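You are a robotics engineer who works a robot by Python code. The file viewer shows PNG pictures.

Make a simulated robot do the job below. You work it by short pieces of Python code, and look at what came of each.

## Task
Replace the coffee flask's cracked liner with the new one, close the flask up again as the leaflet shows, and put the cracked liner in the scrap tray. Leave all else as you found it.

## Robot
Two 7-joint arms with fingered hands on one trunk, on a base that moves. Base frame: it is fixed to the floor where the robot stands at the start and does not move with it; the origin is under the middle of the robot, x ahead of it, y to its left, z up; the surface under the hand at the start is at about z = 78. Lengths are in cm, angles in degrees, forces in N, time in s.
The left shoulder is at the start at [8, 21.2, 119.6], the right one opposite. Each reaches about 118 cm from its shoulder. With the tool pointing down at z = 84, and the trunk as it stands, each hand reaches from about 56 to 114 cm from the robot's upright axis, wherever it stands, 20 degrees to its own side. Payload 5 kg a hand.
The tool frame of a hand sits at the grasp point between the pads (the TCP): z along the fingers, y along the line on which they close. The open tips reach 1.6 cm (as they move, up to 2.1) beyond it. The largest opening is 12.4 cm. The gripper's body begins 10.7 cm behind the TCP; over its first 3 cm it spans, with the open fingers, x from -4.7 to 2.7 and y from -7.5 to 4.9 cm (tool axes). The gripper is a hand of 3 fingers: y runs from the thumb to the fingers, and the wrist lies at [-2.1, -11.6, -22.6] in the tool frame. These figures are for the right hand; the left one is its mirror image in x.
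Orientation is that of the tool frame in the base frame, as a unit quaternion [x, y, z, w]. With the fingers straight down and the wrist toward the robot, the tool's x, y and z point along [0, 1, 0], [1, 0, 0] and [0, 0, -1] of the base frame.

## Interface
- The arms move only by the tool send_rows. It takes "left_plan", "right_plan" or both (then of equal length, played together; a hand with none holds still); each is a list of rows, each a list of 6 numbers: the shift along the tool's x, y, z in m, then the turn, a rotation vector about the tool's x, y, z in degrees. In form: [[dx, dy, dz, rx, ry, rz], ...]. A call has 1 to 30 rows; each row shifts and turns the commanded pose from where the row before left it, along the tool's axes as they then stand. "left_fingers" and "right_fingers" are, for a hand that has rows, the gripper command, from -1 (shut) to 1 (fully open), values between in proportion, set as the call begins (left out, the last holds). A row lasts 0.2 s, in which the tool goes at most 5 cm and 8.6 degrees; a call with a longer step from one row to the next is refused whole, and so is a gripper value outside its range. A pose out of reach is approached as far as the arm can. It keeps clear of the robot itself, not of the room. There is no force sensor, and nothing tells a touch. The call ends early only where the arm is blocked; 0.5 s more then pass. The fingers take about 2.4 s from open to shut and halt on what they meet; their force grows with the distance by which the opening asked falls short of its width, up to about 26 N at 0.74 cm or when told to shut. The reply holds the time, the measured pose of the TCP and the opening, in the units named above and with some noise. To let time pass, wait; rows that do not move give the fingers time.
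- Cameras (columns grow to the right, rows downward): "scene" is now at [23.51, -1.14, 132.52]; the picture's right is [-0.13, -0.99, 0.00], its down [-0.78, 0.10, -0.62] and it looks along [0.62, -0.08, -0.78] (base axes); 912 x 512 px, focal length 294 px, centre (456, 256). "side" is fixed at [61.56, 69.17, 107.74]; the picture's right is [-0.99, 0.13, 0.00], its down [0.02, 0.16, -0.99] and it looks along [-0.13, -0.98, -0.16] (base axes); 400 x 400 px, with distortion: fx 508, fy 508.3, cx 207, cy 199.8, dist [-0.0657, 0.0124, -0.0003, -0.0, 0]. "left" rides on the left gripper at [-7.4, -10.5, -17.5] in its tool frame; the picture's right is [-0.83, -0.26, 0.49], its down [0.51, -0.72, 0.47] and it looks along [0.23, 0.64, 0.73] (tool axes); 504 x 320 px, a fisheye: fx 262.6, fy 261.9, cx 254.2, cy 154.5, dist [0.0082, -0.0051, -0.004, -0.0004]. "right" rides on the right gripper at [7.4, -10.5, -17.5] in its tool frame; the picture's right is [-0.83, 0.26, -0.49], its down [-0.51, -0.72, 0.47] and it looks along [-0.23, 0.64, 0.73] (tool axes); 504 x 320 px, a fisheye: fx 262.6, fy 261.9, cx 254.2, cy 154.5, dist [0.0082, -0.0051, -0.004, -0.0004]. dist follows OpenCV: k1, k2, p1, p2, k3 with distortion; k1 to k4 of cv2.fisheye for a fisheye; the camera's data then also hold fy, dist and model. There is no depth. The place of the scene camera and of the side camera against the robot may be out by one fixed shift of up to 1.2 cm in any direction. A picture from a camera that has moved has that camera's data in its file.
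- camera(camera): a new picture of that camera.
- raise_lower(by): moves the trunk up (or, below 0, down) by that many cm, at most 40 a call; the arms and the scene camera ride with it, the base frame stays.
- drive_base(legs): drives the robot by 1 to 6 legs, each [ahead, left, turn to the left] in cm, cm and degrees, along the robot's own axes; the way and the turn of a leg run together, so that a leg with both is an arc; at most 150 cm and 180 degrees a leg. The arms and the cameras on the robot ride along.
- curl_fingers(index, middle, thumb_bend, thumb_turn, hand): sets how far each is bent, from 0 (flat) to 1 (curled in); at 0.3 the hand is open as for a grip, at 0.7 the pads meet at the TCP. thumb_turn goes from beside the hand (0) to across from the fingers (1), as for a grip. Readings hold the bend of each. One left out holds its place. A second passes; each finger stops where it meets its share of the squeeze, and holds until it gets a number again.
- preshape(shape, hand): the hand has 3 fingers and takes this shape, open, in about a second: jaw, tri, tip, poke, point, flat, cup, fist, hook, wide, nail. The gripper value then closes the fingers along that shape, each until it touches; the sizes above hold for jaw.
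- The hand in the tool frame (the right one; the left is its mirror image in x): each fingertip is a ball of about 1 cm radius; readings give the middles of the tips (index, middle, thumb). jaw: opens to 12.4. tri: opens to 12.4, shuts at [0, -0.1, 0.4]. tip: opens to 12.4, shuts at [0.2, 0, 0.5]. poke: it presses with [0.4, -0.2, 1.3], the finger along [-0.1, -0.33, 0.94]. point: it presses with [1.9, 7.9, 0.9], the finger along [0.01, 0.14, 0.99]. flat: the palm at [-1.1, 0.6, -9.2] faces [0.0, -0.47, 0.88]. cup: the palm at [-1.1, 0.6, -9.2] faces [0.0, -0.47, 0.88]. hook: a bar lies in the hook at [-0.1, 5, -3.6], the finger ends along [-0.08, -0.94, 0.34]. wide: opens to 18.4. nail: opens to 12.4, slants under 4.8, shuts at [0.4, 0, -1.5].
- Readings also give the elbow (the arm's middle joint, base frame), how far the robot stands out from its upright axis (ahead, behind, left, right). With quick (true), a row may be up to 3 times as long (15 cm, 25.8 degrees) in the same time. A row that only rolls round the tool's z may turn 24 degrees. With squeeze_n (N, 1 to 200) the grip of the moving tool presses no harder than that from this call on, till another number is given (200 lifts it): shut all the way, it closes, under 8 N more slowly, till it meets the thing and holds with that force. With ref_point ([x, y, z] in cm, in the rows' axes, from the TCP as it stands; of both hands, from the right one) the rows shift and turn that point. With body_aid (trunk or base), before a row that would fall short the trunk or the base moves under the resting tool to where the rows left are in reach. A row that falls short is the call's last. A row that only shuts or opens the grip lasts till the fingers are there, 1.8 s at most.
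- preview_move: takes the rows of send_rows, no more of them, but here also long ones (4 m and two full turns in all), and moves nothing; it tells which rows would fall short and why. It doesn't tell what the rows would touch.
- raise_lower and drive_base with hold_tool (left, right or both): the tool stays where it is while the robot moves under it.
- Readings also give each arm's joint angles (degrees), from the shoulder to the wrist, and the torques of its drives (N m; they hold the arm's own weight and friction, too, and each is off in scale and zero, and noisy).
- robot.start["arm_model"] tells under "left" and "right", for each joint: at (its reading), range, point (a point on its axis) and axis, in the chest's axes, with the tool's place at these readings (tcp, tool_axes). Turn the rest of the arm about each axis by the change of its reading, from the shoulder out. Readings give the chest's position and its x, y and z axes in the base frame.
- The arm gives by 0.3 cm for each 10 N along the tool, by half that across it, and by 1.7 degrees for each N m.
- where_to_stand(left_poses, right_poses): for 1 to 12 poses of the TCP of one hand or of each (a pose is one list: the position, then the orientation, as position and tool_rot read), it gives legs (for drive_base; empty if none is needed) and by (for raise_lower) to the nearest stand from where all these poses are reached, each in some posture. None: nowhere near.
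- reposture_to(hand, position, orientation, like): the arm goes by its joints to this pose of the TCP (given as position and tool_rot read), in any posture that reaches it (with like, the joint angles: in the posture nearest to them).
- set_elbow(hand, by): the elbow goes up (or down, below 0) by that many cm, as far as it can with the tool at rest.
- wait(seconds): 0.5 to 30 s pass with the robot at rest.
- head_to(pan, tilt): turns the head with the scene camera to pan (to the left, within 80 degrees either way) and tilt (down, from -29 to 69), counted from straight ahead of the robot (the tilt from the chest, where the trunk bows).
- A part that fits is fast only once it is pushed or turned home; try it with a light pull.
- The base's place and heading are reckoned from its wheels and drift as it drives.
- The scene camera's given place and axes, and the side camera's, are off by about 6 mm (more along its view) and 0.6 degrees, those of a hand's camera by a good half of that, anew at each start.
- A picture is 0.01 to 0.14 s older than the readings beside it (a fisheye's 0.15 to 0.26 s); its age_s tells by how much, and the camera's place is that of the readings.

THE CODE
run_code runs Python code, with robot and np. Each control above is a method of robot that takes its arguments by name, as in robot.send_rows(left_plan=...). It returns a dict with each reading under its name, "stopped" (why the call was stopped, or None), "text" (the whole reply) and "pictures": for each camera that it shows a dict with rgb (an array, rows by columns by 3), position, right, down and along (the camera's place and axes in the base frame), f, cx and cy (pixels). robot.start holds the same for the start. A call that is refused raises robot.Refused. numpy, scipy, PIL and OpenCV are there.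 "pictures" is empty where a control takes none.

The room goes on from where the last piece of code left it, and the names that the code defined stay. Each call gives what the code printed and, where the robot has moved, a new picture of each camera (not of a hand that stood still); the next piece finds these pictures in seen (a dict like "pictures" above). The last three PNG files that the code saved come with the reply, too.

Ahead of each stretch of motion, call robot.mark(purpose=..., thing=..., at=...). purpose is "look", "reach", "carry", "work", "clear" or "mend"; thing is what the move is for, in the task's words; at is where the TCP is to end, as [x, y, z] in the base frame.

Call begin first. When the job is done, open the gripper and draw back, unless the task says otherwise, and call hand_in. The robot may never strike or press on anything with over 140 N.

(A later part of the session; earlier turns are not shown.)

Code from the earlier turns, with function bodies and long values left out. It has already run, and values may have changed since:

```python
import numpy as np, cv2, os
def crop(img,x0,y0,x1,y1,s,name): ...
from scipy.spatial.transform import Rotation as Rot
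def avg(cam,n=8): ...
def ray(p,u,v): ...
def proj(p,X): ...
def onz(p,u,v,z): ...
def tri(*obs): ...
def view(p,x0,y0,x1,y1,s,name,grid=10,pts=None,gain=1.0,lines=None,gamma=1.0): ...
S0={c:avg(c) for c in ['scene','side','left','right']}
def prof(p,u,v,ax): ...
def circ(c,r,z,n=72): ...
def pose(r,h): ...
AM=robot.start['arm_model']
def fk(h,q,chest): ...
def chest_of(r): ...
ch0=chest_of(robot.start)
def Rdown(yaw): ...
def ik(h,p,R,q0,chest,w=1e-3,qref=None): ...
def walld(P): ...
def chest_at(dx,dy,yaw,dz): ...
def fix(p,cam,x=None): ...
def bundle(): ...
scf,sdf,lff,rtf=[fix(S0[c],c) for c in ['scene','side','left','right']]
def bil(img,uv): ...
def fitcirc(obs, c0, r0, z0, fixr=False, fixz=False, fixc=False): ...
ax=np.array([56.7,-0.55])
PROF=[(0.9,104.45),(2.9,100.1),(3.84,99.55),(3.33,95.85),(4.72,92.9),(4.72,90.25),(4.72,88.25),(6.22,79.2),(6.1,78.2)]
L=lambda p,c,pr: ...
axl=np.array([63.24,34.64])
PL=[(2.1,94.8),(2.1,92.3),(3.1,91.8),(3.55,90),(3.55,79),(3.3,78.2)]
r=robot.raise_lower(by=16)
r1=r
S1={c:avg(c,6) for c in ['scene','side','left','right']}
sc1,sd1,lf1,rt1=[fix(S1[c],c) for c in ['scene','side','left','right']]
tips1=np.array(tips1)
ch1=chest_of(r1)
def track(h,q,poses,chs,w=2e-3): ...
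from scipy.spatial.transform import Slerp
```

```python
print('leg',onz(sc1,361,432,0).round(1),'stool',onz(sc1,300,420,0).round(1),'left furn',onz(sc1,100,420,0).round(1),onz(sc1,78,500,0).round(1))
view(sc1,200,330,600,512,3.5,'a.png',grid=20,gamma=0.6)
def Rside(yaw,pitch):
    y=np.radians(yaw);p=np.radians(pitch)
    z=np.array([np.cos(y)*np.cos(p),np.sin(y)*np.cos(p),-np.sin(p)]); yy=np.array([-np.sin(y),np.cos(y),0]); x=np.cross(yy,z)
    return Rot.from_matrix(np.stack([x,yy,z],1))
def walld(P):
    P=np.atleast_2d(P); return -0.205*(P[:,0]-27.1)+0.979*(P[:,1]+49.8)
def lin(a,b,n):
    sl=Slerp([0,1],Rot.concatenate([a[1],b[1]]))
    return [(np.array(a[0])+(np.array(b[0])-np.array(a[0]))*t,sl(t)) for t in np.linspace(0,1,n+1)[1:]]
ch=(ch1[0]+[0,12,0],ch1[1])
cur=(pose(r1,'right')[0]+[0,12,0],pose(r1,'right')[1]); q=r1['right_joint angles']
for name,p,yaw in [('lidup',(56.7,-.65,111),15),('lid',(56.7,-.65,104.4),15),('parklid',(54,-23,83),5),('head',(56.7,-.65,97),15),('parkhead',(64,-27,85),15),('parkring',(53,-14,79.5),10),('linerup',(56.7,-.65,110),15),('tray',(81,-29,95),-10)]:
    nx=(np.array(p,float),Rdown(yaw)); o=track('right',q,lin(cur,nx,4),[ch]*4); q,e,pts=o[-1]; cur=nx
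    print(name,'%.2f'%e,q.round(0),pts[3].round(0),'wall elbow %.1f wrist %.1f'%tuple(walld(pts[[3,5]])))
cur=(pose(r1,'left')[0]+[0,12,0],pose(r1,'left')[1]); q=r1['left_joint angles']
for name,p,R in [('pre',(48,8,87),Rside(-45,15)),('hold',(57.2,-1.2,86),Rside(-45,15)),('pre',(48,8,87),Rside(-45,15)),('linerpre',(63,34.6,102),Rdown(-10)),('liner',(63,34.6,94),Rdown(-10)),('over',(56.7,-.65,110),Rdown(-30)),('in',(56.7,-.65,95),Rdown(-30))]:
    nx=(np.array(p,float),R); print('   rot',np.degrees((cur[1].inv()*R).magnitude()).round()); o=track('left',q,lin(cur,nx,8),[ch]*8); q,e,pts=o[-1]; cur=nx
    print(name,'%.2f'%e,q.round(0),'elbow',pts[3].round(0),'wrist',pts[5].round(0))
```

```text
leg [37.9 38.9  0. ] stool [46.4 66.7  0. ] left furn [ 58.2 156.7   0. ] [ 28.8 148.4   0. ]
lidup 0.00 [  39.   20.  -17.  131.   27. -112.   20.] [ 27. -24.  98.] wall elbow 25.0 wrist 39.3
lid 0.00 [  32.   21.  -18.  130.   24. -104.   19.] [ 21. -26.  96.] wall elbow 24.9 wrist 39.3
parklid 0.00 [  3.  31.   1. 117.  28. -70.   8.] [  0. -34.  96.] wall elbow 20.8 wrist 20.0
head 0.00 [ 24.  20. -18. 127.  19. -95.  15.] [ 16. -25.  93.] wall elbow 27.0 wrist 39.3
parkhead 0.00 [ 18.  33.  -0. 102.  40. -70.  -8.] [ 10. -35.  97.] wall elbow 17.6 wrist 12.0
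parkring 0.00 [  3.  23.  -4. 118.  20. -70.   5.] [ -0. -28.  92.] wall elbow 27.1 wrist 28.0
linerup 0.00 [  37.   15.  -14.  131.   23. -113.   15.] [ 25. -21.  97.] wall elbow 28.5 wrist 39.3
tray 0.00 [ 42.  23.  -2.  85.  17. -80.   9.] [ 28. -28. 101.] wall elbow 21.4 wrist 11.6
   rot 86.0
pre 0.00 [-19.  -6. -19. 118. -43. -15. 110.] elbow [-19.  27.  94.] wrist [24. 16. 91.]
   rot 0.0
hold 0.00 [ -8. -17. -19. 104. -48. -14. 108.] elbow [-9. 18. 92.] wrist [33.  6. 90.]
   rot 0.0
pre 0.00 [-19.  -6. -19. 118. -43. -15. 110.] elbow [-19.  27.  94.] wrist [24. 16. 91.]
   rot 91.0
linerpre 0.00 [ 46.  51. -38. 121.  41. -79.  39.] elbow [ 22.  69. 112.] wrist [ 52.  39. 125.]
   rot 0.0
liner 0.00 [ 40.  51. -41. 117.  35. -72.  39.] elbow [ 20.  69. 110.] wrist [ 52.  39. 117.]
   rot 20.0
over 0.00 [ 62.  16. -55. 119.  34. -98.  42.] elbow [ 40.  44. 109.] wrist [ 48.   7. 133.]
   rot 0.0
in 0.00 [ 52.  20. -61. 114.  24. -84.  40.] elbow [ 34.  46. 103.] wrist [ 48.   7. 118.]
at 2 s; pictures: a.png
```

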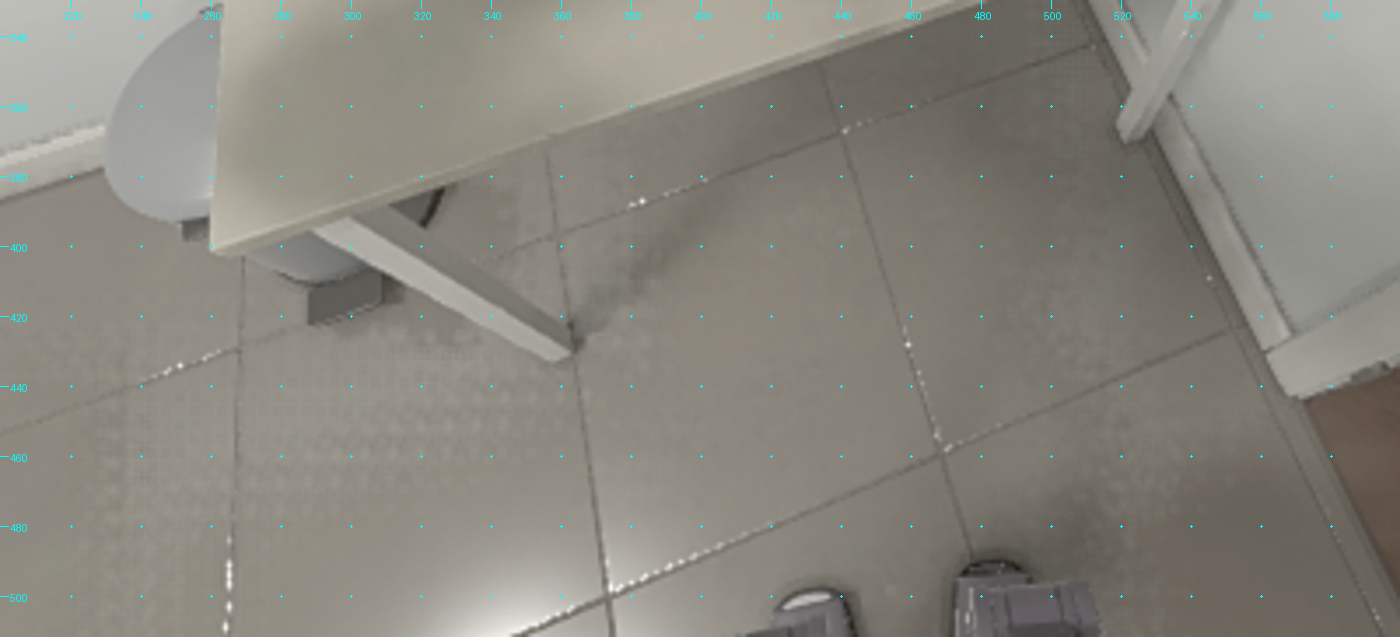

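```python
robot.mark(purpose='reach',thing='lid of the coffee flask',at=[56.7,-0.65,104.4])
r=robot.drive_base(legs=[[0,11,0]]); r2=r
print(r['text'])
S2={c:avg(c,6) for c in ['scene','side','left','right']}
sc2,sd2,lf2,rt2=[fix(S2[c],c) for c in ['scene','side','left','right']]
def tipsof(r):
    t=[]
    for h in ('left','right'):
        p,R=pose(r,h); t+=list(p+R.apply(r[h+'_fingertips']))
    return np.array(t)
tips2=tipsof(r2)
view(sc2,300,110,600,330,5,'a.png',lines=L(sc2,ax,PROF)+L(sc2,axl,PL),pts=proj(sc2,tips2),gamma=0.8)
view(sd2,0,0,300,200,5,'b.png',lines=L(sd2,ax,PROF),pts=proj(sd2,tips2),gamma=0.8)
view(rt2,0,150,200,320,6,'c.png',lines=L(rt2,ax,PROF),gamma=0.7)
print(sd2['position'],S2['side']['position'],S0['side']['position'])
```

```text
time: 4.6
left_position: [57.14, 29.53, 118.58]
left_tool_rot: [0.706, 0.708, -0.001, 0.002]
left_width: 12.38
left_shape: jaw
left_bend: [0.3, 0.3, 0.3, 0.97]
left_fingertips: [[-0.92, 7.17, 0.42], [1.55, 7.21, 0.59], [0.05, -7.24, 0.25]]
left_joint angles: [56.8, 42.2, -30.4, 131.9, 44.3, -110.1, 50.9]
left_joint torques: [31.31, 9.1, 13.17, 4.78, -0.7, 0.74, 0.24]
left_elbow: [30.31, 62.97, 113.52]
right_position: [70.2, -15.4, 115.11]
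right_tool_rot: [0.706, 0.708, 0.0, 0.001]
right_width: 12.39
right_shape: jaw
right_bend: [0.3, 0.3, 0.3, 0.97]
right_fingertips: [[0.89, 7.05, 0.43], [-1.58, 7.15, 0.44], [0.03, -7.25, 0.24]]
right_joint angles: [48.7, 24.3, -9.5, 112.0, 25.5, -107.5, 17.8]
right_joint torques: [29.32, 5.97, 8.81, 5.89, -0.32, 1.33, -0.18]
right_elbow: [31.77, -29.27, 104.21]
trunk travel left (down, up): [-54.9, 1.4]
robot x, y, heading: [0.07, 11.05, 0.1]
stands out: [79.8, 26.0, 61.3, 48.7]
chest position: [-0.23, 10.87, 137.0]
chest axes: [[0.984, 0.0016, -0.1782], [-0.0018, 1.0, -0.0007], [0.1782, 0.001, 0.984]]
head pan, tilt: [-7.6, 51.6]
[ 61.64134766  68.97555509 107.777607  ] [ 61.56  69.17 107.74] [ 61.56  69.17 107.74]
at 5 s; pictures: scene, right, left, side, a.png, b.png, c.png
```

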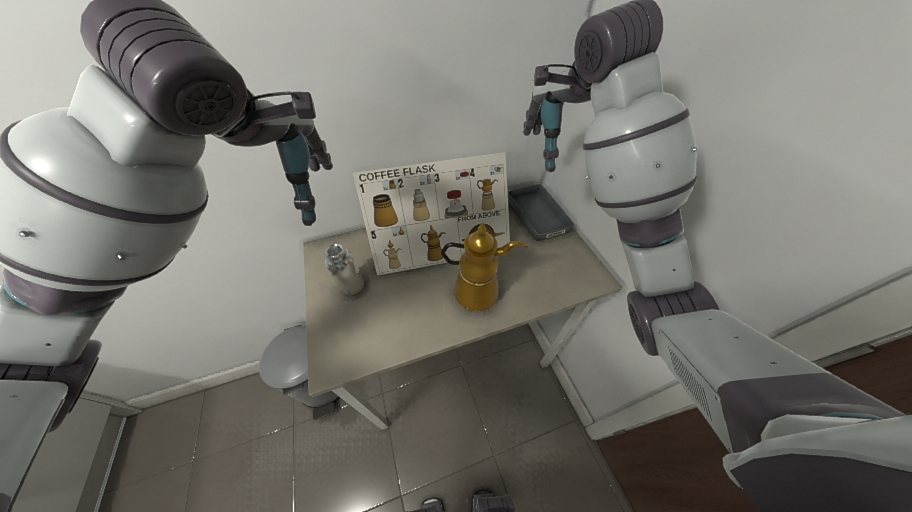

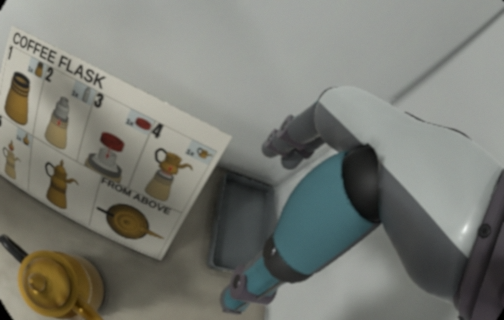

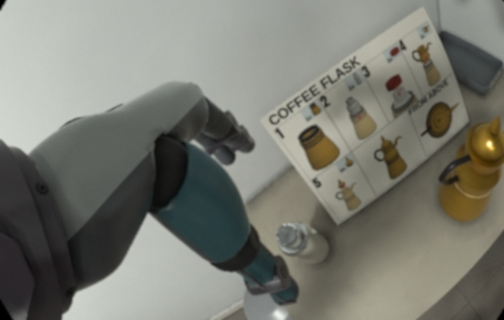

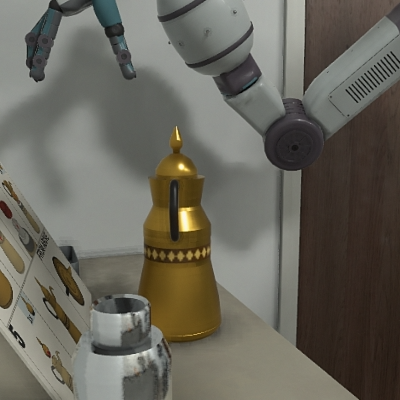

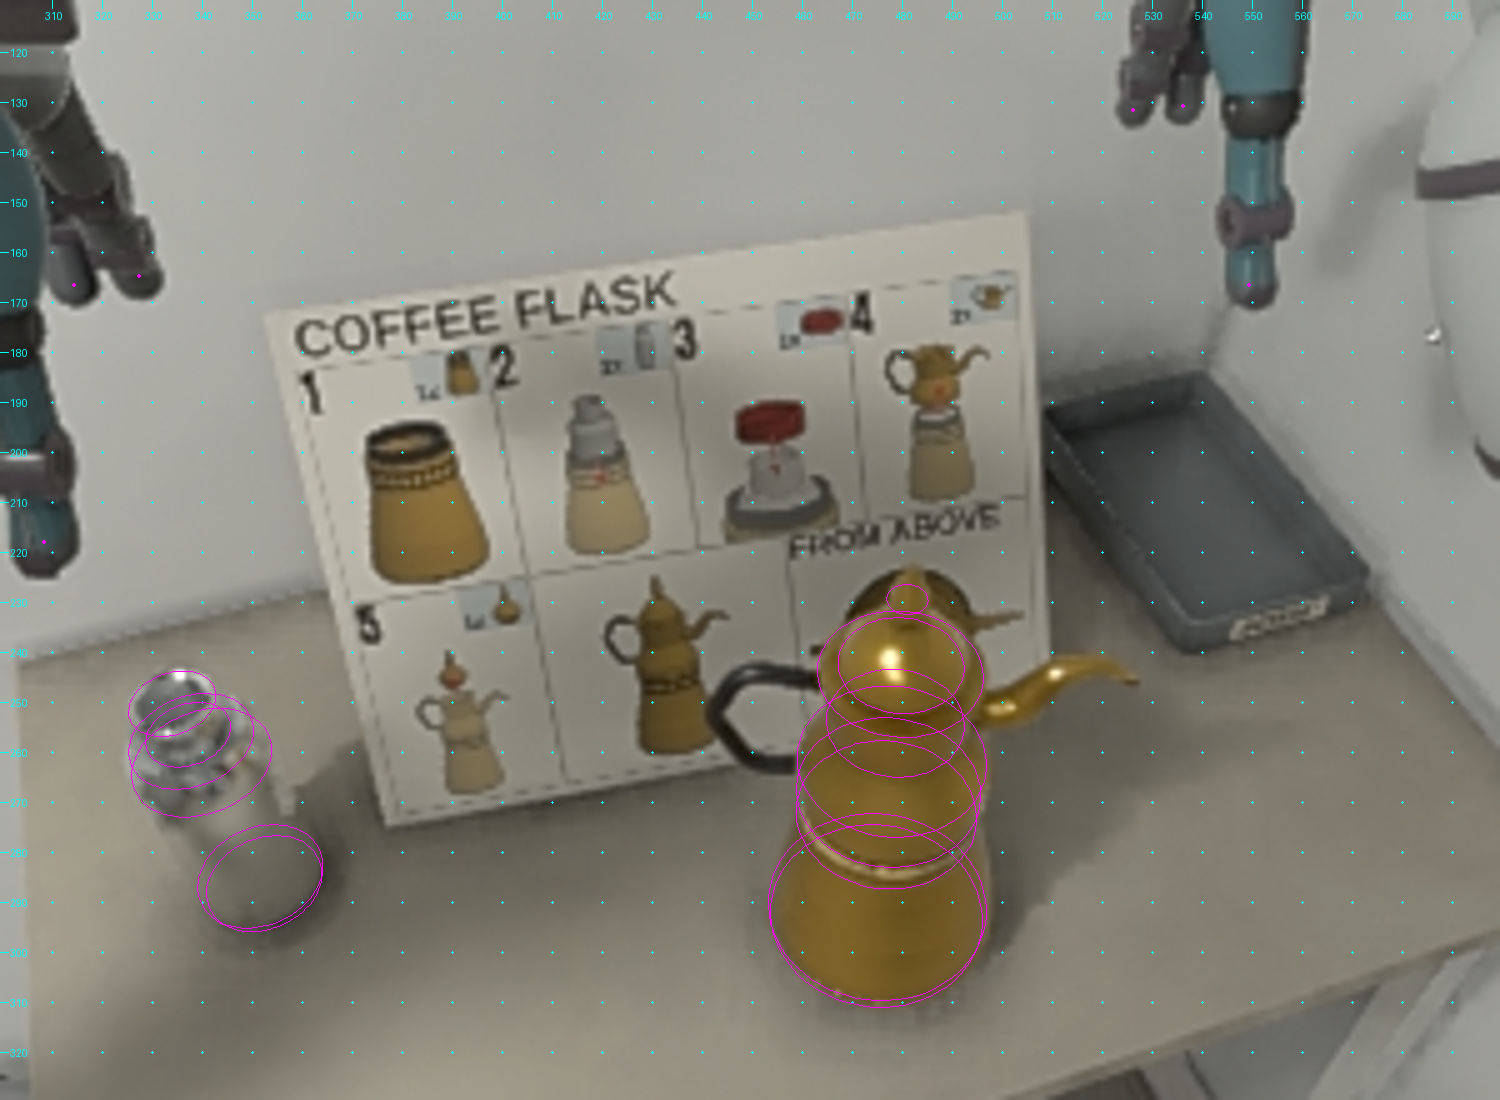

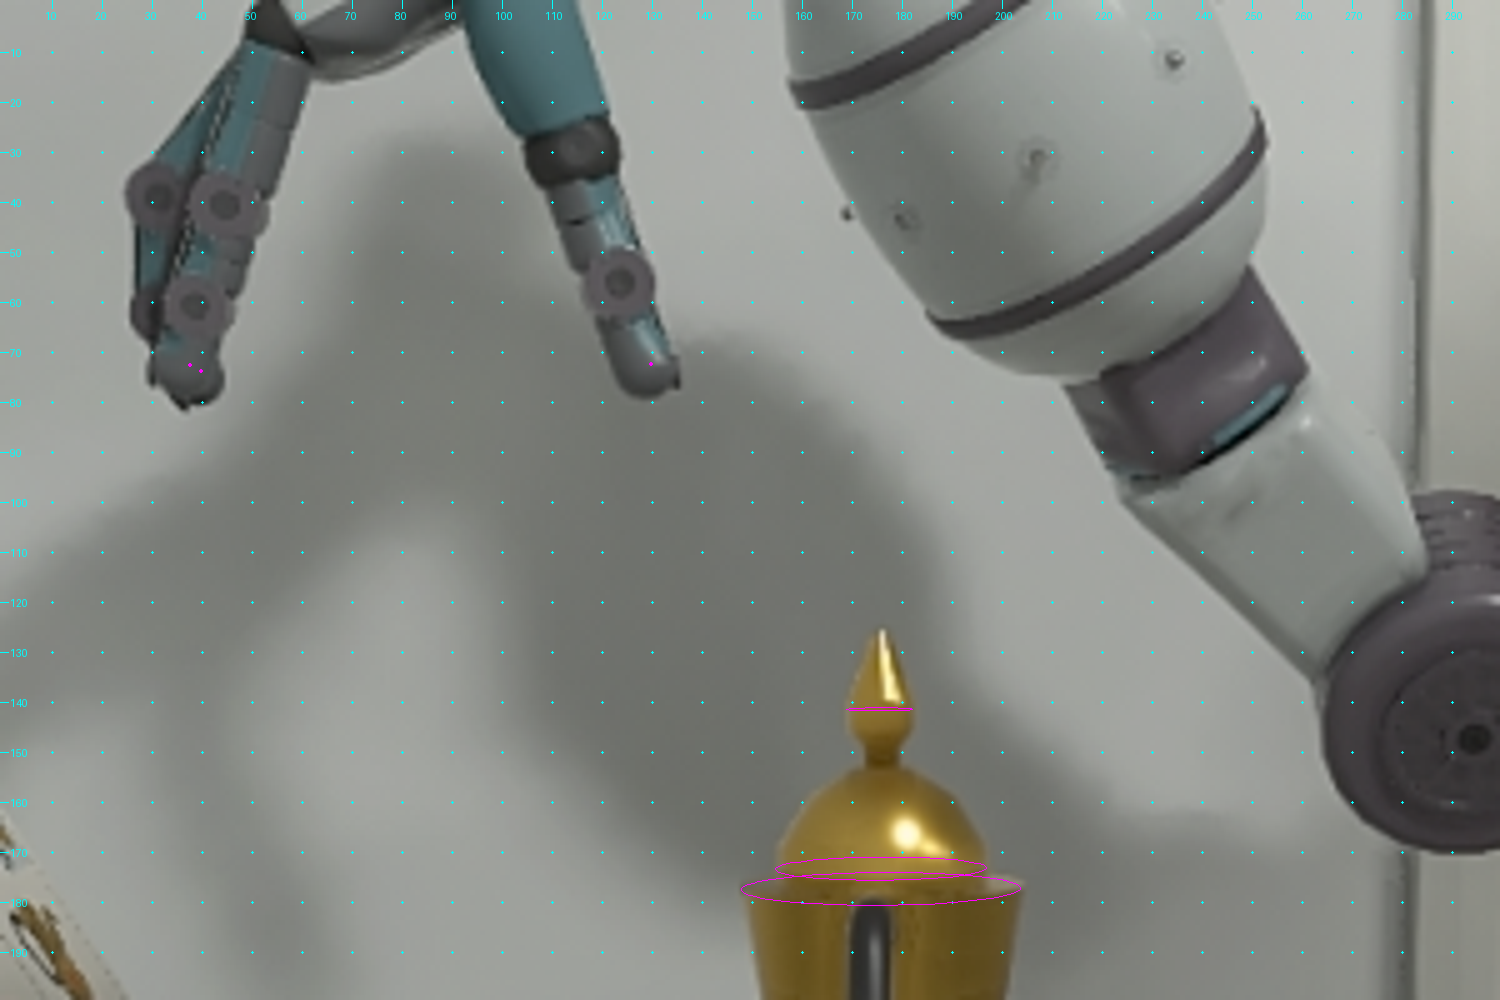

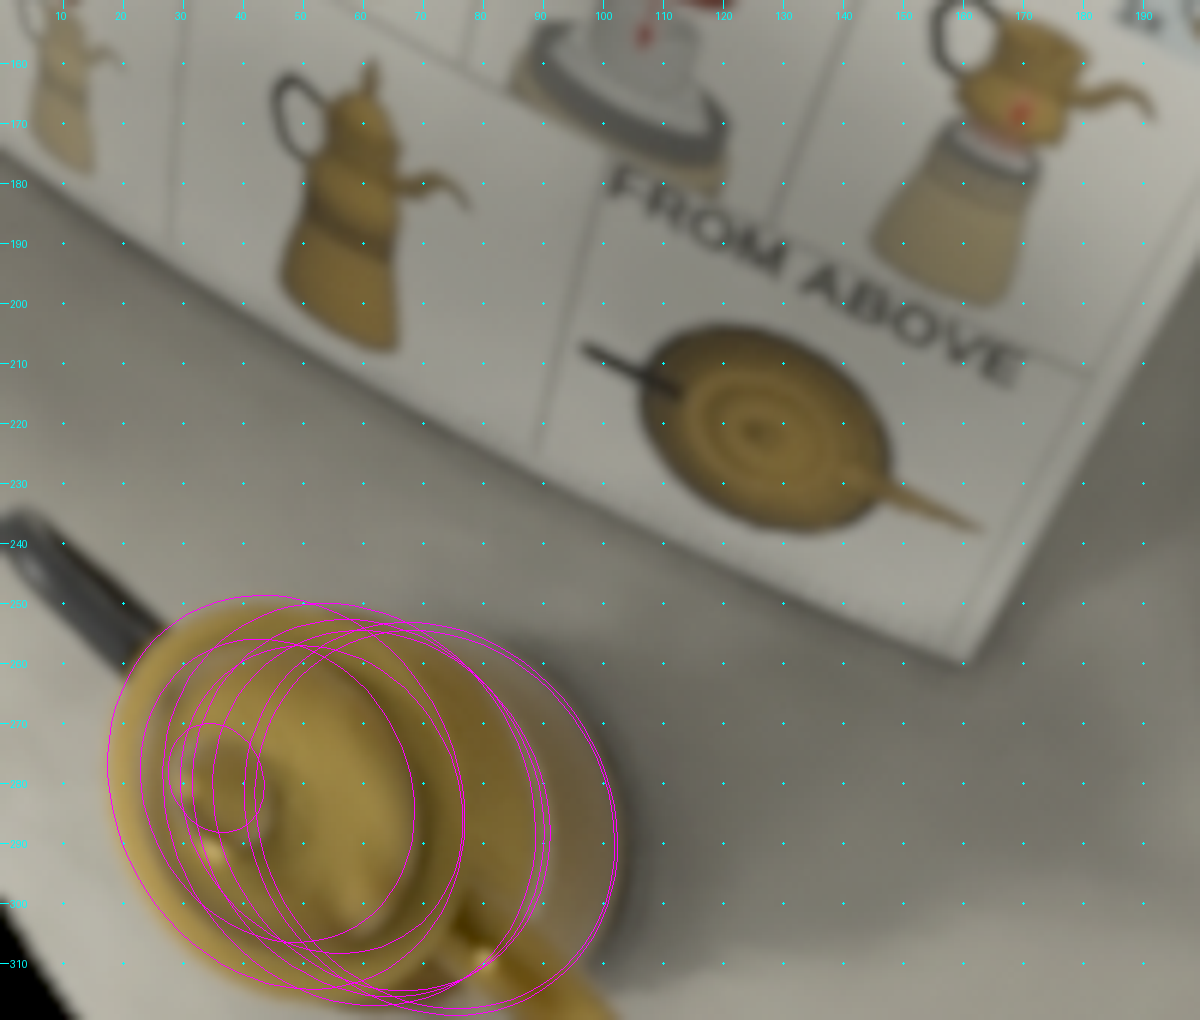

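```python
from scipy.interpolate import PchipInterpolator
CMD={h:pose(r2,h) for h in ('left','right')}
def curve(h,wps,v,w):
    p0,R0=CMD[h]
    Ps=[p0]+[np.array(p,float) for p,R in wps]; Rs=[R0]+[R for p,R in wps]
    s=[0]
    for i in range(1,len(Ps)):
        s.append(s[-1]+max(np.linalg.norm(Ps[i]-Ps[i-1])/v,np.degrees((Rs[i-1].inv()*Rs[i]).magnitude())/w,1e-3))
    Y=np.array([np.r_[p,(R0.inv()*R).as_rotvec()] for p,R in zip(Ps,Rs)])
    return PchipInterpolator(s,Y),s[-1],R0
def sample(c,n,ease=True):
    f,S,R0=c
    wts=np.ones(n)
    if ease and n>=5: wts[0]=wts[-1]=0.35; wts[1]=wts[-2]=0.75
    t=np.cumsum(wts)/wts.sum()*S
    return [(y[:3],R0*Rot.from_rotvec(y[3:])) for y in f(t)]
def rows(h,poses):
    p,R=CMD[h]; out=[]
    for q,Q in poses:
        out.append([float(x) for x in np.r_[R.inv().apply(q-p)/100,np.degrees((R.inv()*Q).as_rotvec())]]); p,R=q,Q
    return out
LAST=r2
def go(left=None,right=None,lf=None,rf=None,v=3.5,w=6.5,n=None,preview=False,ease=True,quiet=False,**kw):
    global LAST
    W={h:x for h,x in (('left',left),('right',right)) if x is not None}
    C={h:curve(h,x,v,w) for h,x in W.items()}
    if n is None:
        S=max(c[1] for c in C.values()); n=max(1,int(np.ceil(S-1e-6)))
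        if ease and n>=4: n+=2
    while True:
        PS={h:sample(c,n,ease) for h,c in C.items()}; RW={h:rows(h,PS[h]) for h in PS}
        if all(np.linalg.norm(x[:3])<0.049 and np.linalg.norm(x[3:])<8.4 for h in RW for x in RW[h]): break
        n+=1
    assert n<=30,n
    a={h+'_plan':RW[h] for h in RW}
    if preview:
        print(n,robot.preview_move(**a)['text']); return PS
    if lf is not None: a['left_fingers']=lf
    if rf is not None: a['right_fingers']=rf
    r=robot.send_rows(**a,**kw); LAST=r
    for h in PS: CMD[h]=PS[h][-1]
    if r['stopped']: print('STOPPED',r['stopped'])
    if not quiet: rep(r,list(W))
    return r
def rep(r,hs=('left','right')):
    for h in hs:
        p,R=pose(r,h); e=p-CMD[h][0]; er=np.degrees((R*CMD[h][1].inv()).as_rotvec())
        print('t',r['time'],h,'p',p,'err',e.round(2),'rot',er.round(1),'w',r[h+'_width'],'elbow',r[h+'_elbow'],'q',r[h+'_joint angles'],'tq',r[h+'_joint torques'])
def gv(wd): return float(np.clip(2*wd/12.4-1,-1,1))
ax=np.array([56.65,-0.75])
RL=Rside(-50,12); dL=np.array([np.cos(np.radians(-50)),np.sin(np.radians(-50)),0])
Lhold=np.r_[ax,86.5]+0.6*dL
Lpre=Lhold-8*dL+[0,0,0.3]
YG=15; RG=Rdown(YG)
def tcp_for(c,z,R,off): return np.r_[c,z]-R.apply([off[0],off[1],0])
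offlid=(-0.35,-0.1)
sl=Slerp([0,1],Rot.concatenate([CMD['left'][1],RL]))
Lw=[((49,21,101),sl(0.65)),((47,13,89.5),RL),(Lpre,RL)]
Rw=[(tcp_for(ax,112,RG,offlid)+[1.5,-1.5,0],RG),(tcp_for(ax,108.6,RG,offlid),RG)]
PS=go(left=Lw,right=Rw,preview=True)
for p,R in PS['left']:
    T=p+R.apply(r2['left_fingertips']); print(p.round(1),T.round(1).tolist(),(p+R.apply([-7.4,-10.5,-17.5])).round(0))
```

```text
19 left hand would fall short: row 7, 8 (row 7: joint 4 at its end (1 is at the shoulder); short by 2.3 cm and 6.0 degrees; another posture of the arm reaches the last pose; with body_aid the robot looks for a place from which the rows are in reach)
left fingertips at the last pose, as now bent (base frame): [[57.7, 9.1, 87.6], [57.5, 9.5, 85.2], [46.5, 0.2, 86.7]]
right fingertips at the last pose, as now bent (base frame): [[63.4, 2.2, 108.2], [64.1, -0.2, 108.1], [49.8, -2.3, 108.4]]
[ 56.7  29.4 118. ] [[63.9, 28.5, 117.7], [63.9, 31.0, 117.4], [49.5, 29.3, 117.7]] [ 46.  22. 136.]
[ 55.9  28.9 116.7] [[63.1, 28.3, 116.7], [63.0, 30.8, 116.2], [48.6, 28.6, 116.2]] [ 45.  23. 135.]
[ 54.8  28.3 115. ] [[62.0, 28.0, 115.2], [61.9, 30.3, 114.5], [47.6, 27.6, 114.3]] [ 44.  23. 133.]
[ 53.7  27.5 113.2] [[61.0, 27.5, 113.6], [60.7, 29.8, 112.8], [46.6, 26.4, 112.3]] [ 42.  24. 131.]
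[ 52.8  26.6 111.3] [[60.0, 27.0, 112.0], [59.7, 29.2, 110.9], [45.7, 25.2, 110.3]] [ 41.  24. 129.]
[ 51.9  25.6 109.4] [[59.0, 26.4, 110.3], [58.7, 28.5, 109.0], [44.9, 23.8, 108.3]] [ 39.  24. 127.]
[ 51.1  24.6 107.4] [[58.1, 25.7, 108.4], [57.8, 27.7, 107.0], [44.2, 22.4, 106.3]] [ 38.  24. 125.]
[ 50.3  23.5 105.4] [[57.3, 25.0, 106.5], [56.9, 26.8, 104.9], [43.6, 20.9, 104.3]] [ 37.  24. 122.]
[ 49.6  22.3 103.3] [[56.5, 24.2, 104.6], [56.1, 25.9, 102.7], [43.1, 19.4, 102.3]] [ 35.  24. 120.]
[ 49.1  21.1 101.3] [[55.8, 23.4, 102.5], [55.4, 24.9, 100.5], [42.7, 17.8, 100.2]] [ 34.  24. 117.]
[48.5 19.9 98.9] [[55.1, 22.6, 100.2], [54.7, 23.8, 98.0], [42.4, 16.2, 98.1]] [ 33.  23. 114.]
[48.  18.5 96.3] [[54.3, 21.7, 97.5], [54.0, 22.6, 95.2], [42.1, 14.3, 95.6]] [ 32.  23. 110.]
[47.5 16.9 93.7] [[53.6, 20.6, 94.7], [53.4, 21.2, 92.3], [41.8, 12.4, 93.2]] [ 30.  22. 106.]
[47.1 15.1 91.3] [[53.1, 19.1, 92.2], [52.9, 19.5, 89.8], [41.7, 10.4, 91.1]] [ 29.  20. 103.]
[47.  13.2 89.6] [[52.9, 17.3, 90.4], [52.7, 17.6, 88.0], [41.6, 8.3, 89.5]] [ 29.  18. 100.]
[47.6 10.9 88.4] [[53.5, 15.1, 89.2], [53.3, 15.3, 86.8], [42.2, 6.1, 88.3]] [30. 16. 99.]
[49.4  8.2 87.5] [[55.2, 12.4, 88.3], [55.0, 12.6, 85.8], [44.0, 3.4, 87.4]] [31. 13. 98.]
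[51.1  6.  87. ] [[56.9, 10.1, 87.8], [56.7, 10.4, 85.3], [45.7, 1.2, 86.9]] [33. 11. 98.]
[51.9  4.9 86.8] [[57.8, 9.1, 87.6], [57.6, 9.4, 85.2], [46.5, 0.1, 86.7]] [34. 10. 98.]
at 5 s; pictures: scene, side
```

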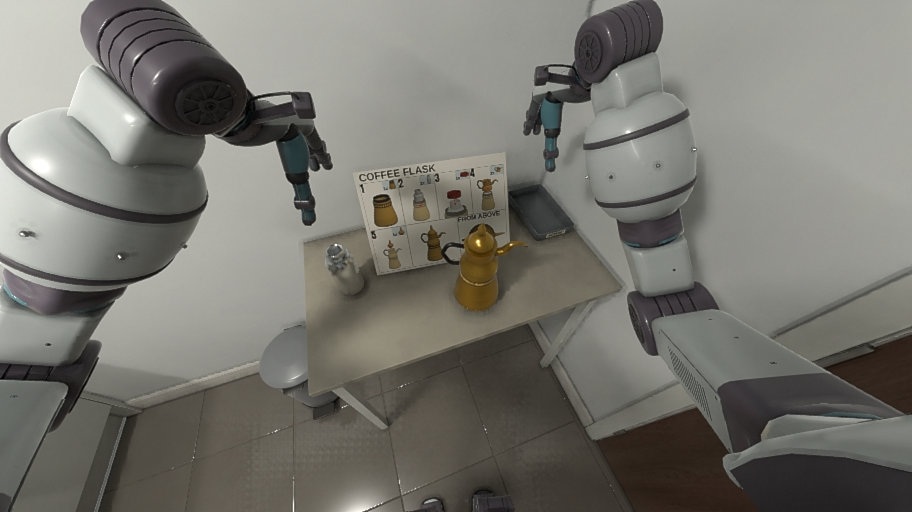

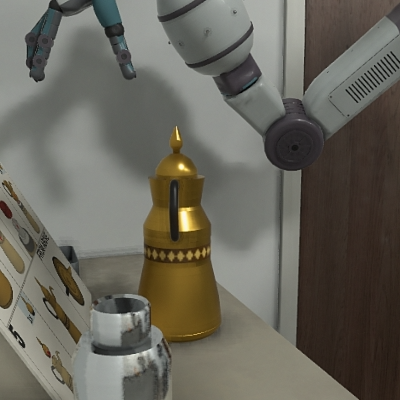

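```python
Lw=[((55,24,103),sl(0.3)),((51,17,92),sl(0.75)),((49,10,87.5),RL),(Lpre,RL)]
PS=go(left=Lw,right=Rw,preview=True)
o=track('left',r2['left_joint angles'],PS['left'],[chest_of(r2)]*30)
for (p,R),(q,e,pts) in zip(PS['left'],o):
    T=p+R.apply(r2['left_fingertips']); print(p.round(1),T.round(1).tolist(),q.round(0),pts[3].round(0),pts[5].round(0))
```

```text
18 every row is in reach
left fingertips at the last pose, as now bent (base frame): [[57.7, 9.1, 87.6], [57.5, 9.5, 85.1], [46.4, 0.2, 86.7]]
right fingertips at the last pose, as now bent (base frame): [[63.4, 2.2, 108.2], [64.1, -0.2, 108.1], [49.8, -2.3, 108.4]]
[ 57.   29.1 117.3] [[64.2, 28.3, 116.9], [64.2, 30.8, 116.7], [49.8, 29.1, 116.9]] [  54.   43.  -30.  133.   43. -108.   52.] [ 29.  63. 113.] [ 45.  32. 140.]
[ 56.7  28.3 114.5] [[64.0, 27.6, 114.4], [63.9, 30.1, 114.0], [49.5, 28.0, 114.1]] [  50.   43.  -30.  134.   40. -104.   55.] [ 27.  63. 111.] [ 44.  32. 136.]
[ 56.3  27.2 111.1] [[63.6, 26.8, 111.2], [63.4, 29.2, 110.6], [49.1, 26.6, 110.4]] [ 43.  43. -29. 135.  36. -98.  58.] [ 24.  64. 108.] [ 43.  32. 132.]
[ 55.9  26.1 107.9] [[63.1, 25.9, 108.2], [62.9, 28.3, 107.5], [48.7, 25.2, 107.1]] [ 37.  43. -28. 136.  31. -92.  62.] [ 21.  64. 106.] [ 42.  32. 128.]
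[ 55.4  24.9 105. ] [[62.6, 25.1, 105.6], [62.4, 27.4, 104.6], [48.3, 23.7, 104.1]] [ 30.  43. -28. 137.  26. -86.  65.] [ 17.  63. 104.] [ 41.  32. 125.]
[ 54.9  23.8 102.6] [[62.1, 24.3, 103.3], [61.8, 26.5, 102.2], [47.9, 22.2, 101.6]] [ 24.  42. -27. 137.  22. -79.  68.] [ 14.  63. 102.] [ 39.  32. 121.]
[ 54.3  22.7 100.4] [[61.5, 23.6, 101.4], [61.1, 25.6, 100.0], [47.4, 20.8, 99.3]] [ 18.  40. -26. 137.  17. -73.  72.] [ 10.  62. 100.] [ 38.  32. 117.]
[53.7 21.7 98.5] [[60.7, 23.0, 99.5], [60.4, 24.9, 98.0], [46.9, 19.4, 97.3]] [ 13.  38. -24. 136.  12. -66.  75.] [ 6. 60. 98.] [ 36.  32. 114.]
[53.  20.7 96.7] [[59.9, 22.3, 97.9], [59.5, 24.1, 96.1], [46.4, 17.9, 95.6]] [  7.  35. -23. 135.   7. -59.  79.] [ 3. 58. 97.] [ 34.  31. 111.]
[52.3 19.6 95. ] [[59.1, 21.7, 96.3], [58.7, 23.2, 94.3], [45.8, 16.4, 94.0]] [  1.  32. -22. 134.   2. -52.  82.] [-1. 56. 95.] [ 33.  31. 107.]
[51.6 18.3 93.4] [[58.3, 20.9, 94.7], [57.9, 22.2, 92.6], [45.3, 14.8, 92.5]] [ -3.  27. -20. 132.  -2. -45.  85.] [-5. 53. 94.] [ 31.  30. 104.]
[51.  16.9 91.9] [[57.5, 19.8, 93.2], [57.1, 20.9, 91.0], [44.9, 13.1, 91.1]] [ -7.  22. -19. 129.  -6. -37.  87.] [-9. 49. 93.] [ 30.  28. 101.]
[50.2 15.2 90.4] [[56.5, 18.6, 91.5], [56.2, 19.4, 89.2], [44.4, 11.0, 89.8]] [-12.  15. -18. 126. -10. -28.  89.] [-12.  43.  92.] [28. 26. 97.]
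[49.5 13.2 88.9] [[55.6, 17.0, 89.8], [55.3, 17.5, 87.4], [43.9, 8.6, 88.6]] [-15.   7. -16. 122. -13. -18.  90.] [-16.  37.  92.] [27. 24. 93.]
[49.  10.9 87.8] [[54.9, 15.0, 88.6], [54.7, 15.3, 86.1], [43.6, 6.1, 87.6]] [-17.   1. -16. 119. -14. -12.  91.] [-17.  32.  92.] [26. 21. 90.]
[49.5  8.3 87.2] [[55.4, 12.4, 88.0], [55.2, 12.7, 85.5], [44.1, 3.5, 87.1]] [-16.  -2. -17. 116. -16. -11.  90.] [-17.  29.  92.] [26. 18. 90.]
[51.   6.  86.9] [[56.9, 10.2, 87.7], [56.7, 10.5, 85.2], [45.7, 1.2, 86.8]] [-15.  -5. -17. 114. -17. -11.  89.] [-15.  27.  92.] [28. 16. 89.]
[51.9  4.9 86.8] [[57.8, 9.1, 87.6], [57.6, 9.4, 85.2], [46.5, 0.1, 86.7]] [-14.  -6. -18. 113. -18. -11.  88.] [-14.  26.  92.] [29. 15. 89.]
at 5 s; pictures: scene, side
```

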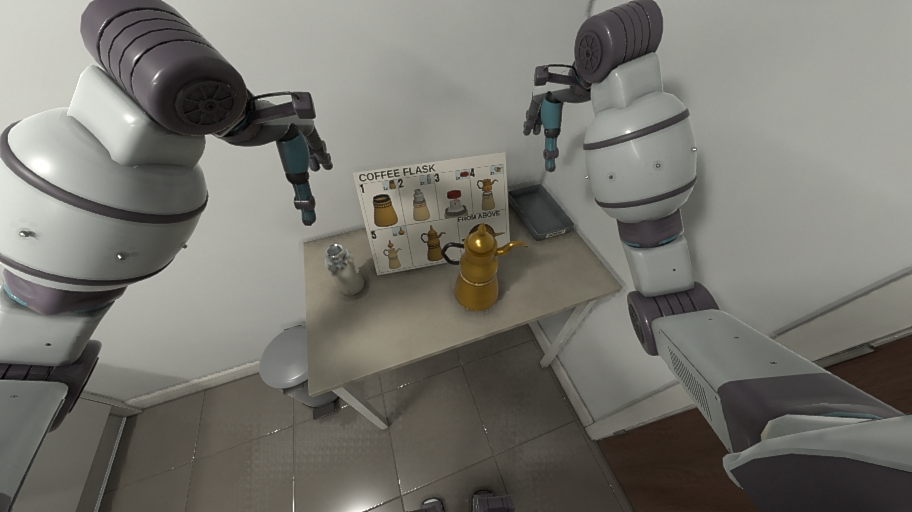

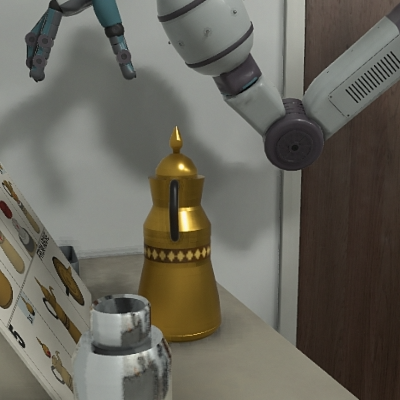

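```python
robot.mark(purpose='reach',thing='coffee flask (left hand steadies the body, right hand takes the lid)',at=tcp_for(ax,108.6,RG,offlid).round(1).tolist())
r=go(left=Lw,right=Rw,rf=gv(4.5))
print(r['chest position'],r['right_fingertips'],r['stands out'])
def snap(cams=('scene','side','left','right'),n=5):
    return {c:fix(avg(c,n),c) for c in cams}
S=snap(); T=tipsof(r)
view(S['side'],110,70,290,350,4,'a.png',lines=L(S['side'],ax,PROF),pts=proj(S['side'],T),gamma=0.8)
view(S['left'],100,0,504,320,3,'b.png',lines=L(S['left'],ax,PROF),pts=proj(S['left'],T),gamma=0.8,grid=20)
view(S['right'],130,120,330,320,5,'c.png',lines=L(S['right'],ax,PROF),pts=proj(S['right'],T[3:]),gamma=0.7)
```

```text
t 9.4 left p [51.77  4.95 86.83] err [-0.12  0.03  0.03] rot [-0.1  0.1 -0.1] w 12.38 elbow [-9.52, 37.41, 90.31] q [-6.9, 8.8, -30.0, 112.8, -55.7, -22.6, 138.2] tq [6.12, -4.56, -0.51, 19.09, -0.56, 0.74, 0.0]
t 9.4 right p [ 56.72  -0.43 108.65] err [ 0.06 -0.04  0.05] rot [-0.1 -0.1 -0.1] w 4.57 elbow [27.31, -35.2, 104.5] q [44.2, 33.6, -30.8, 130.9, 34.7, -101.5, 35.6] tq [23.42, 4.26, 11.23, 3.78, -0.44, 1.28, -0.13]
[-0.2, 10.82, 136.96] [[0.78, 3.21, 0.54], [-1.48, 3.07, 0.48], [0.07, -3.31, 0.34]] [64.9, 26.0, 34.7, 55.2]
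at 9 s; pictures: scene, right, left, side, a.png, b.png, c.png
```

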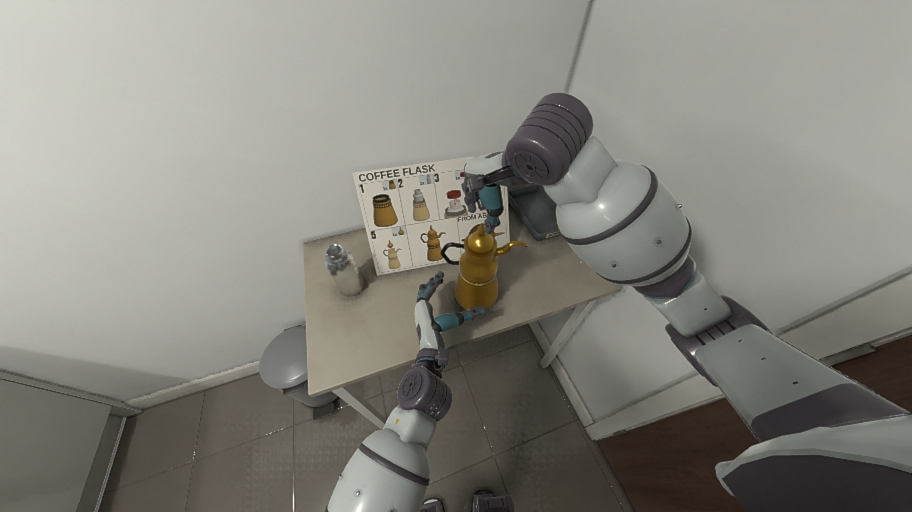

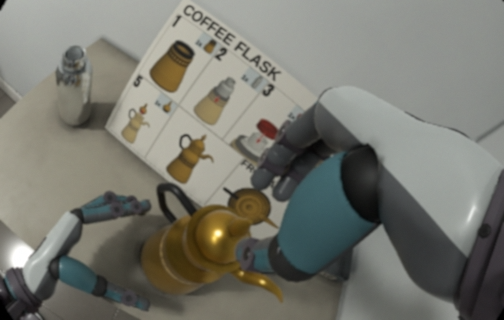

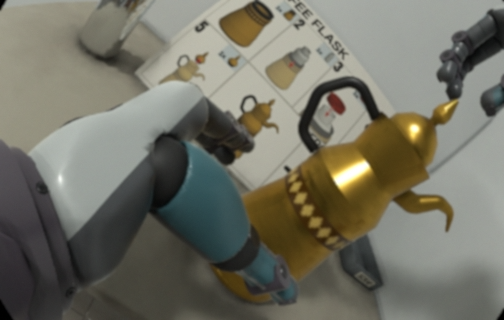

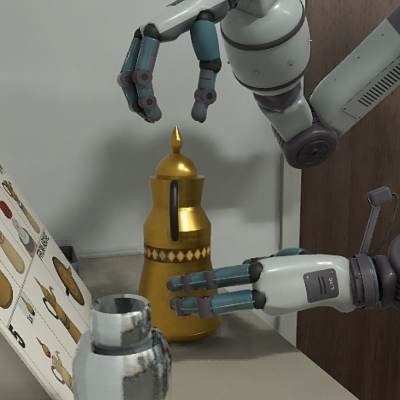

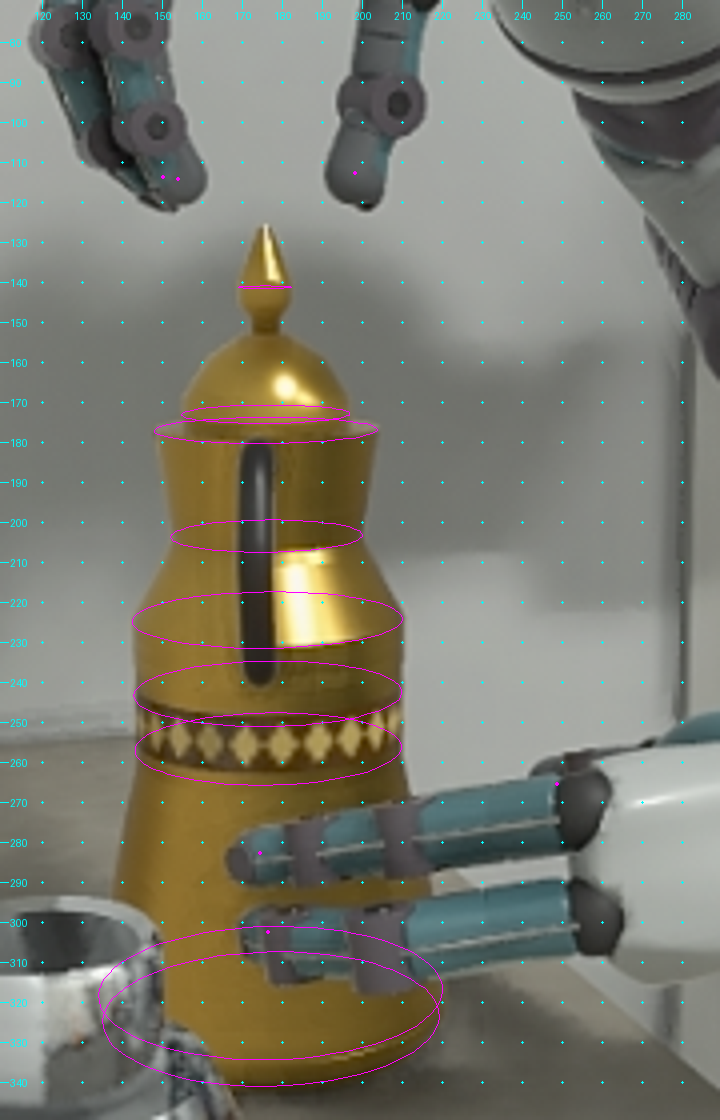

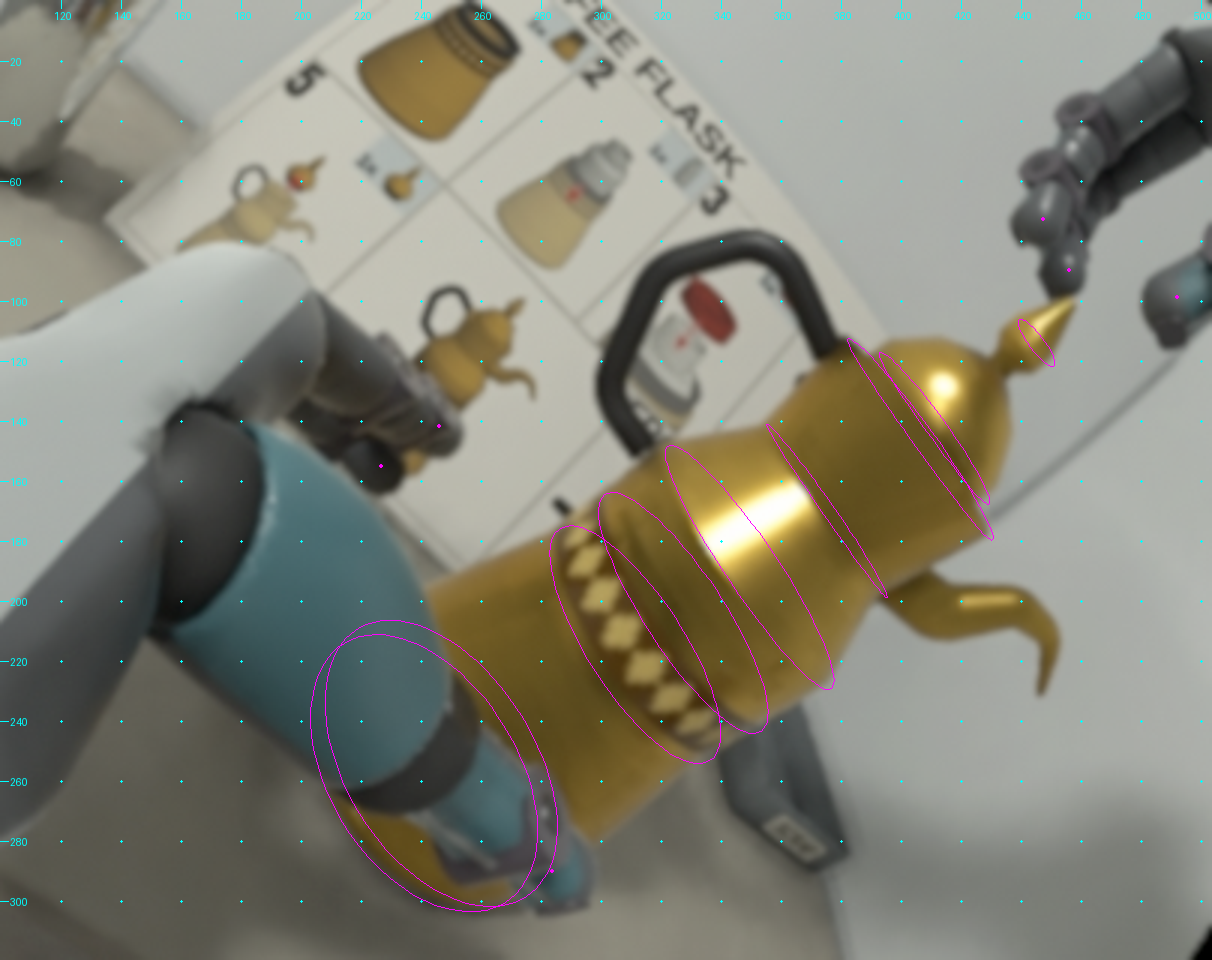

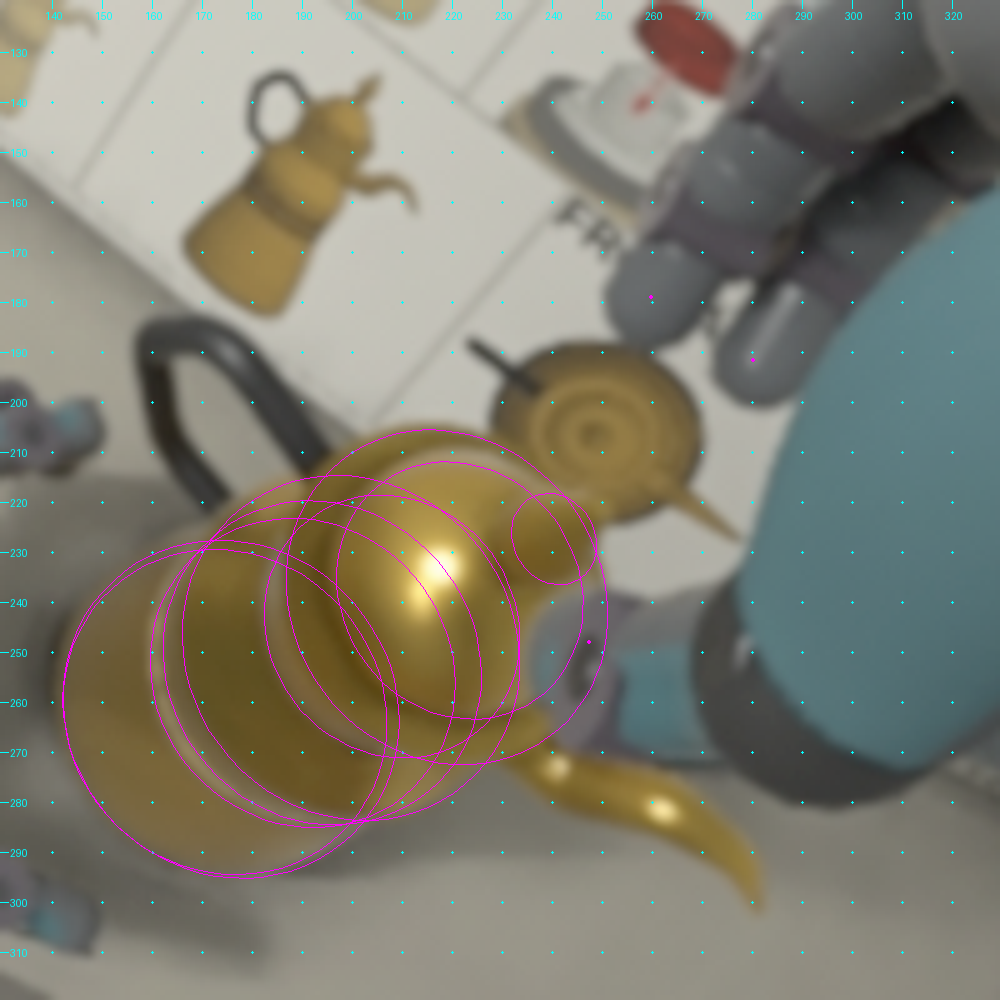

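```python
Plid=tcp_for(ax,104.5,RG,offlid)
robot.mark(purpose='reach',thing='coffee flask (left hand steadies the body, right hand takes the lid)',at=Plid.round(1).tolist())
r=go(left=[(Lhold,RL)],right=[(Plid,RG)],n=7)
def grip(h,val,sq=None,n=1):
    global LAST
    a={h+'_plan':[[0]*6]*n,h+'_fingers':val}
    if sq is not None: a['squeeze_n']=sq
    r=robot.send_rows(**a); LAST=r
    if r['stopped']: print('STOPPED',r['stopped'])
    rep(r,[h]); print(r[h+'_fingertips'],r[h+'_bend']); return r
r=grip('left',-1)
S=snap(); T=tipsof(r)
view(S['side'],110,70,290,350,4,'a.png',lines=L(S['side'],ax,PROF),pts=proj(S['side'],T),gamma=0.8)
view(S['left'],100,0,504,320,3,'b.png',lines=L(S['left'],ax,PROF),pts=proj(S['left'],T),gamma=0.8,grid=20)
view(S['right'],130,120,330,320,5,'c.png',lines=L(S['right'],ax,PROF),pts=proj(S['right'],T[3:]),gamma=0.7)
```

```text
t 11.2 left p [56.82 -1.18 86.41] err [-0.22  0.03 -0.09] rot [-0.1  0.1 -0.1] w 12.38 elbow [-4.29, 32.12, 88.99] q [-0.1, 2.4, -32.3, 104.7, -57.1, -24.0, 137.1] tq [10.74, -9.13, -1.06, 19.14, -0.6, 0.71, 0.04]
t 11.2 right p [ 56.67  -0.39 104.58] err [ 0.01 -0.    0.08] rot [-0.1 -0.1 -0.1] w 4.57 elbow [24.43, -35.84, 102.82] q [40.1, 34.5, -32.1, 129.7, 31.6, -96.6, 34.9] tq [21.7, 5.55, 11.09, 5.19, -0.59, 1.26, -0.08]
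t 12.9 left p [56.84 -1.16 86.41] err [-0.2   0.05 -0.09] rot [-0.   0.2 -0. ] w 9.52 elbow [-3.94, 32.15, 88.74] q [0.0, 2.5, -32.4, 104.7, -56.9, -24.1, 137.1] tq [10.18, -9.29, -1.39, 18.51, -0.59, 0.68, -0.05]
[[-0.84, 5.46, 0.45], [1.53, 6.23, 0.53], [-0.14, -5.44, 0.4]] [0.4, 0.36, 0.41, 0.99]
at 13 s; pictures: scene, right, left, side, a.png, b.png, c.png
```

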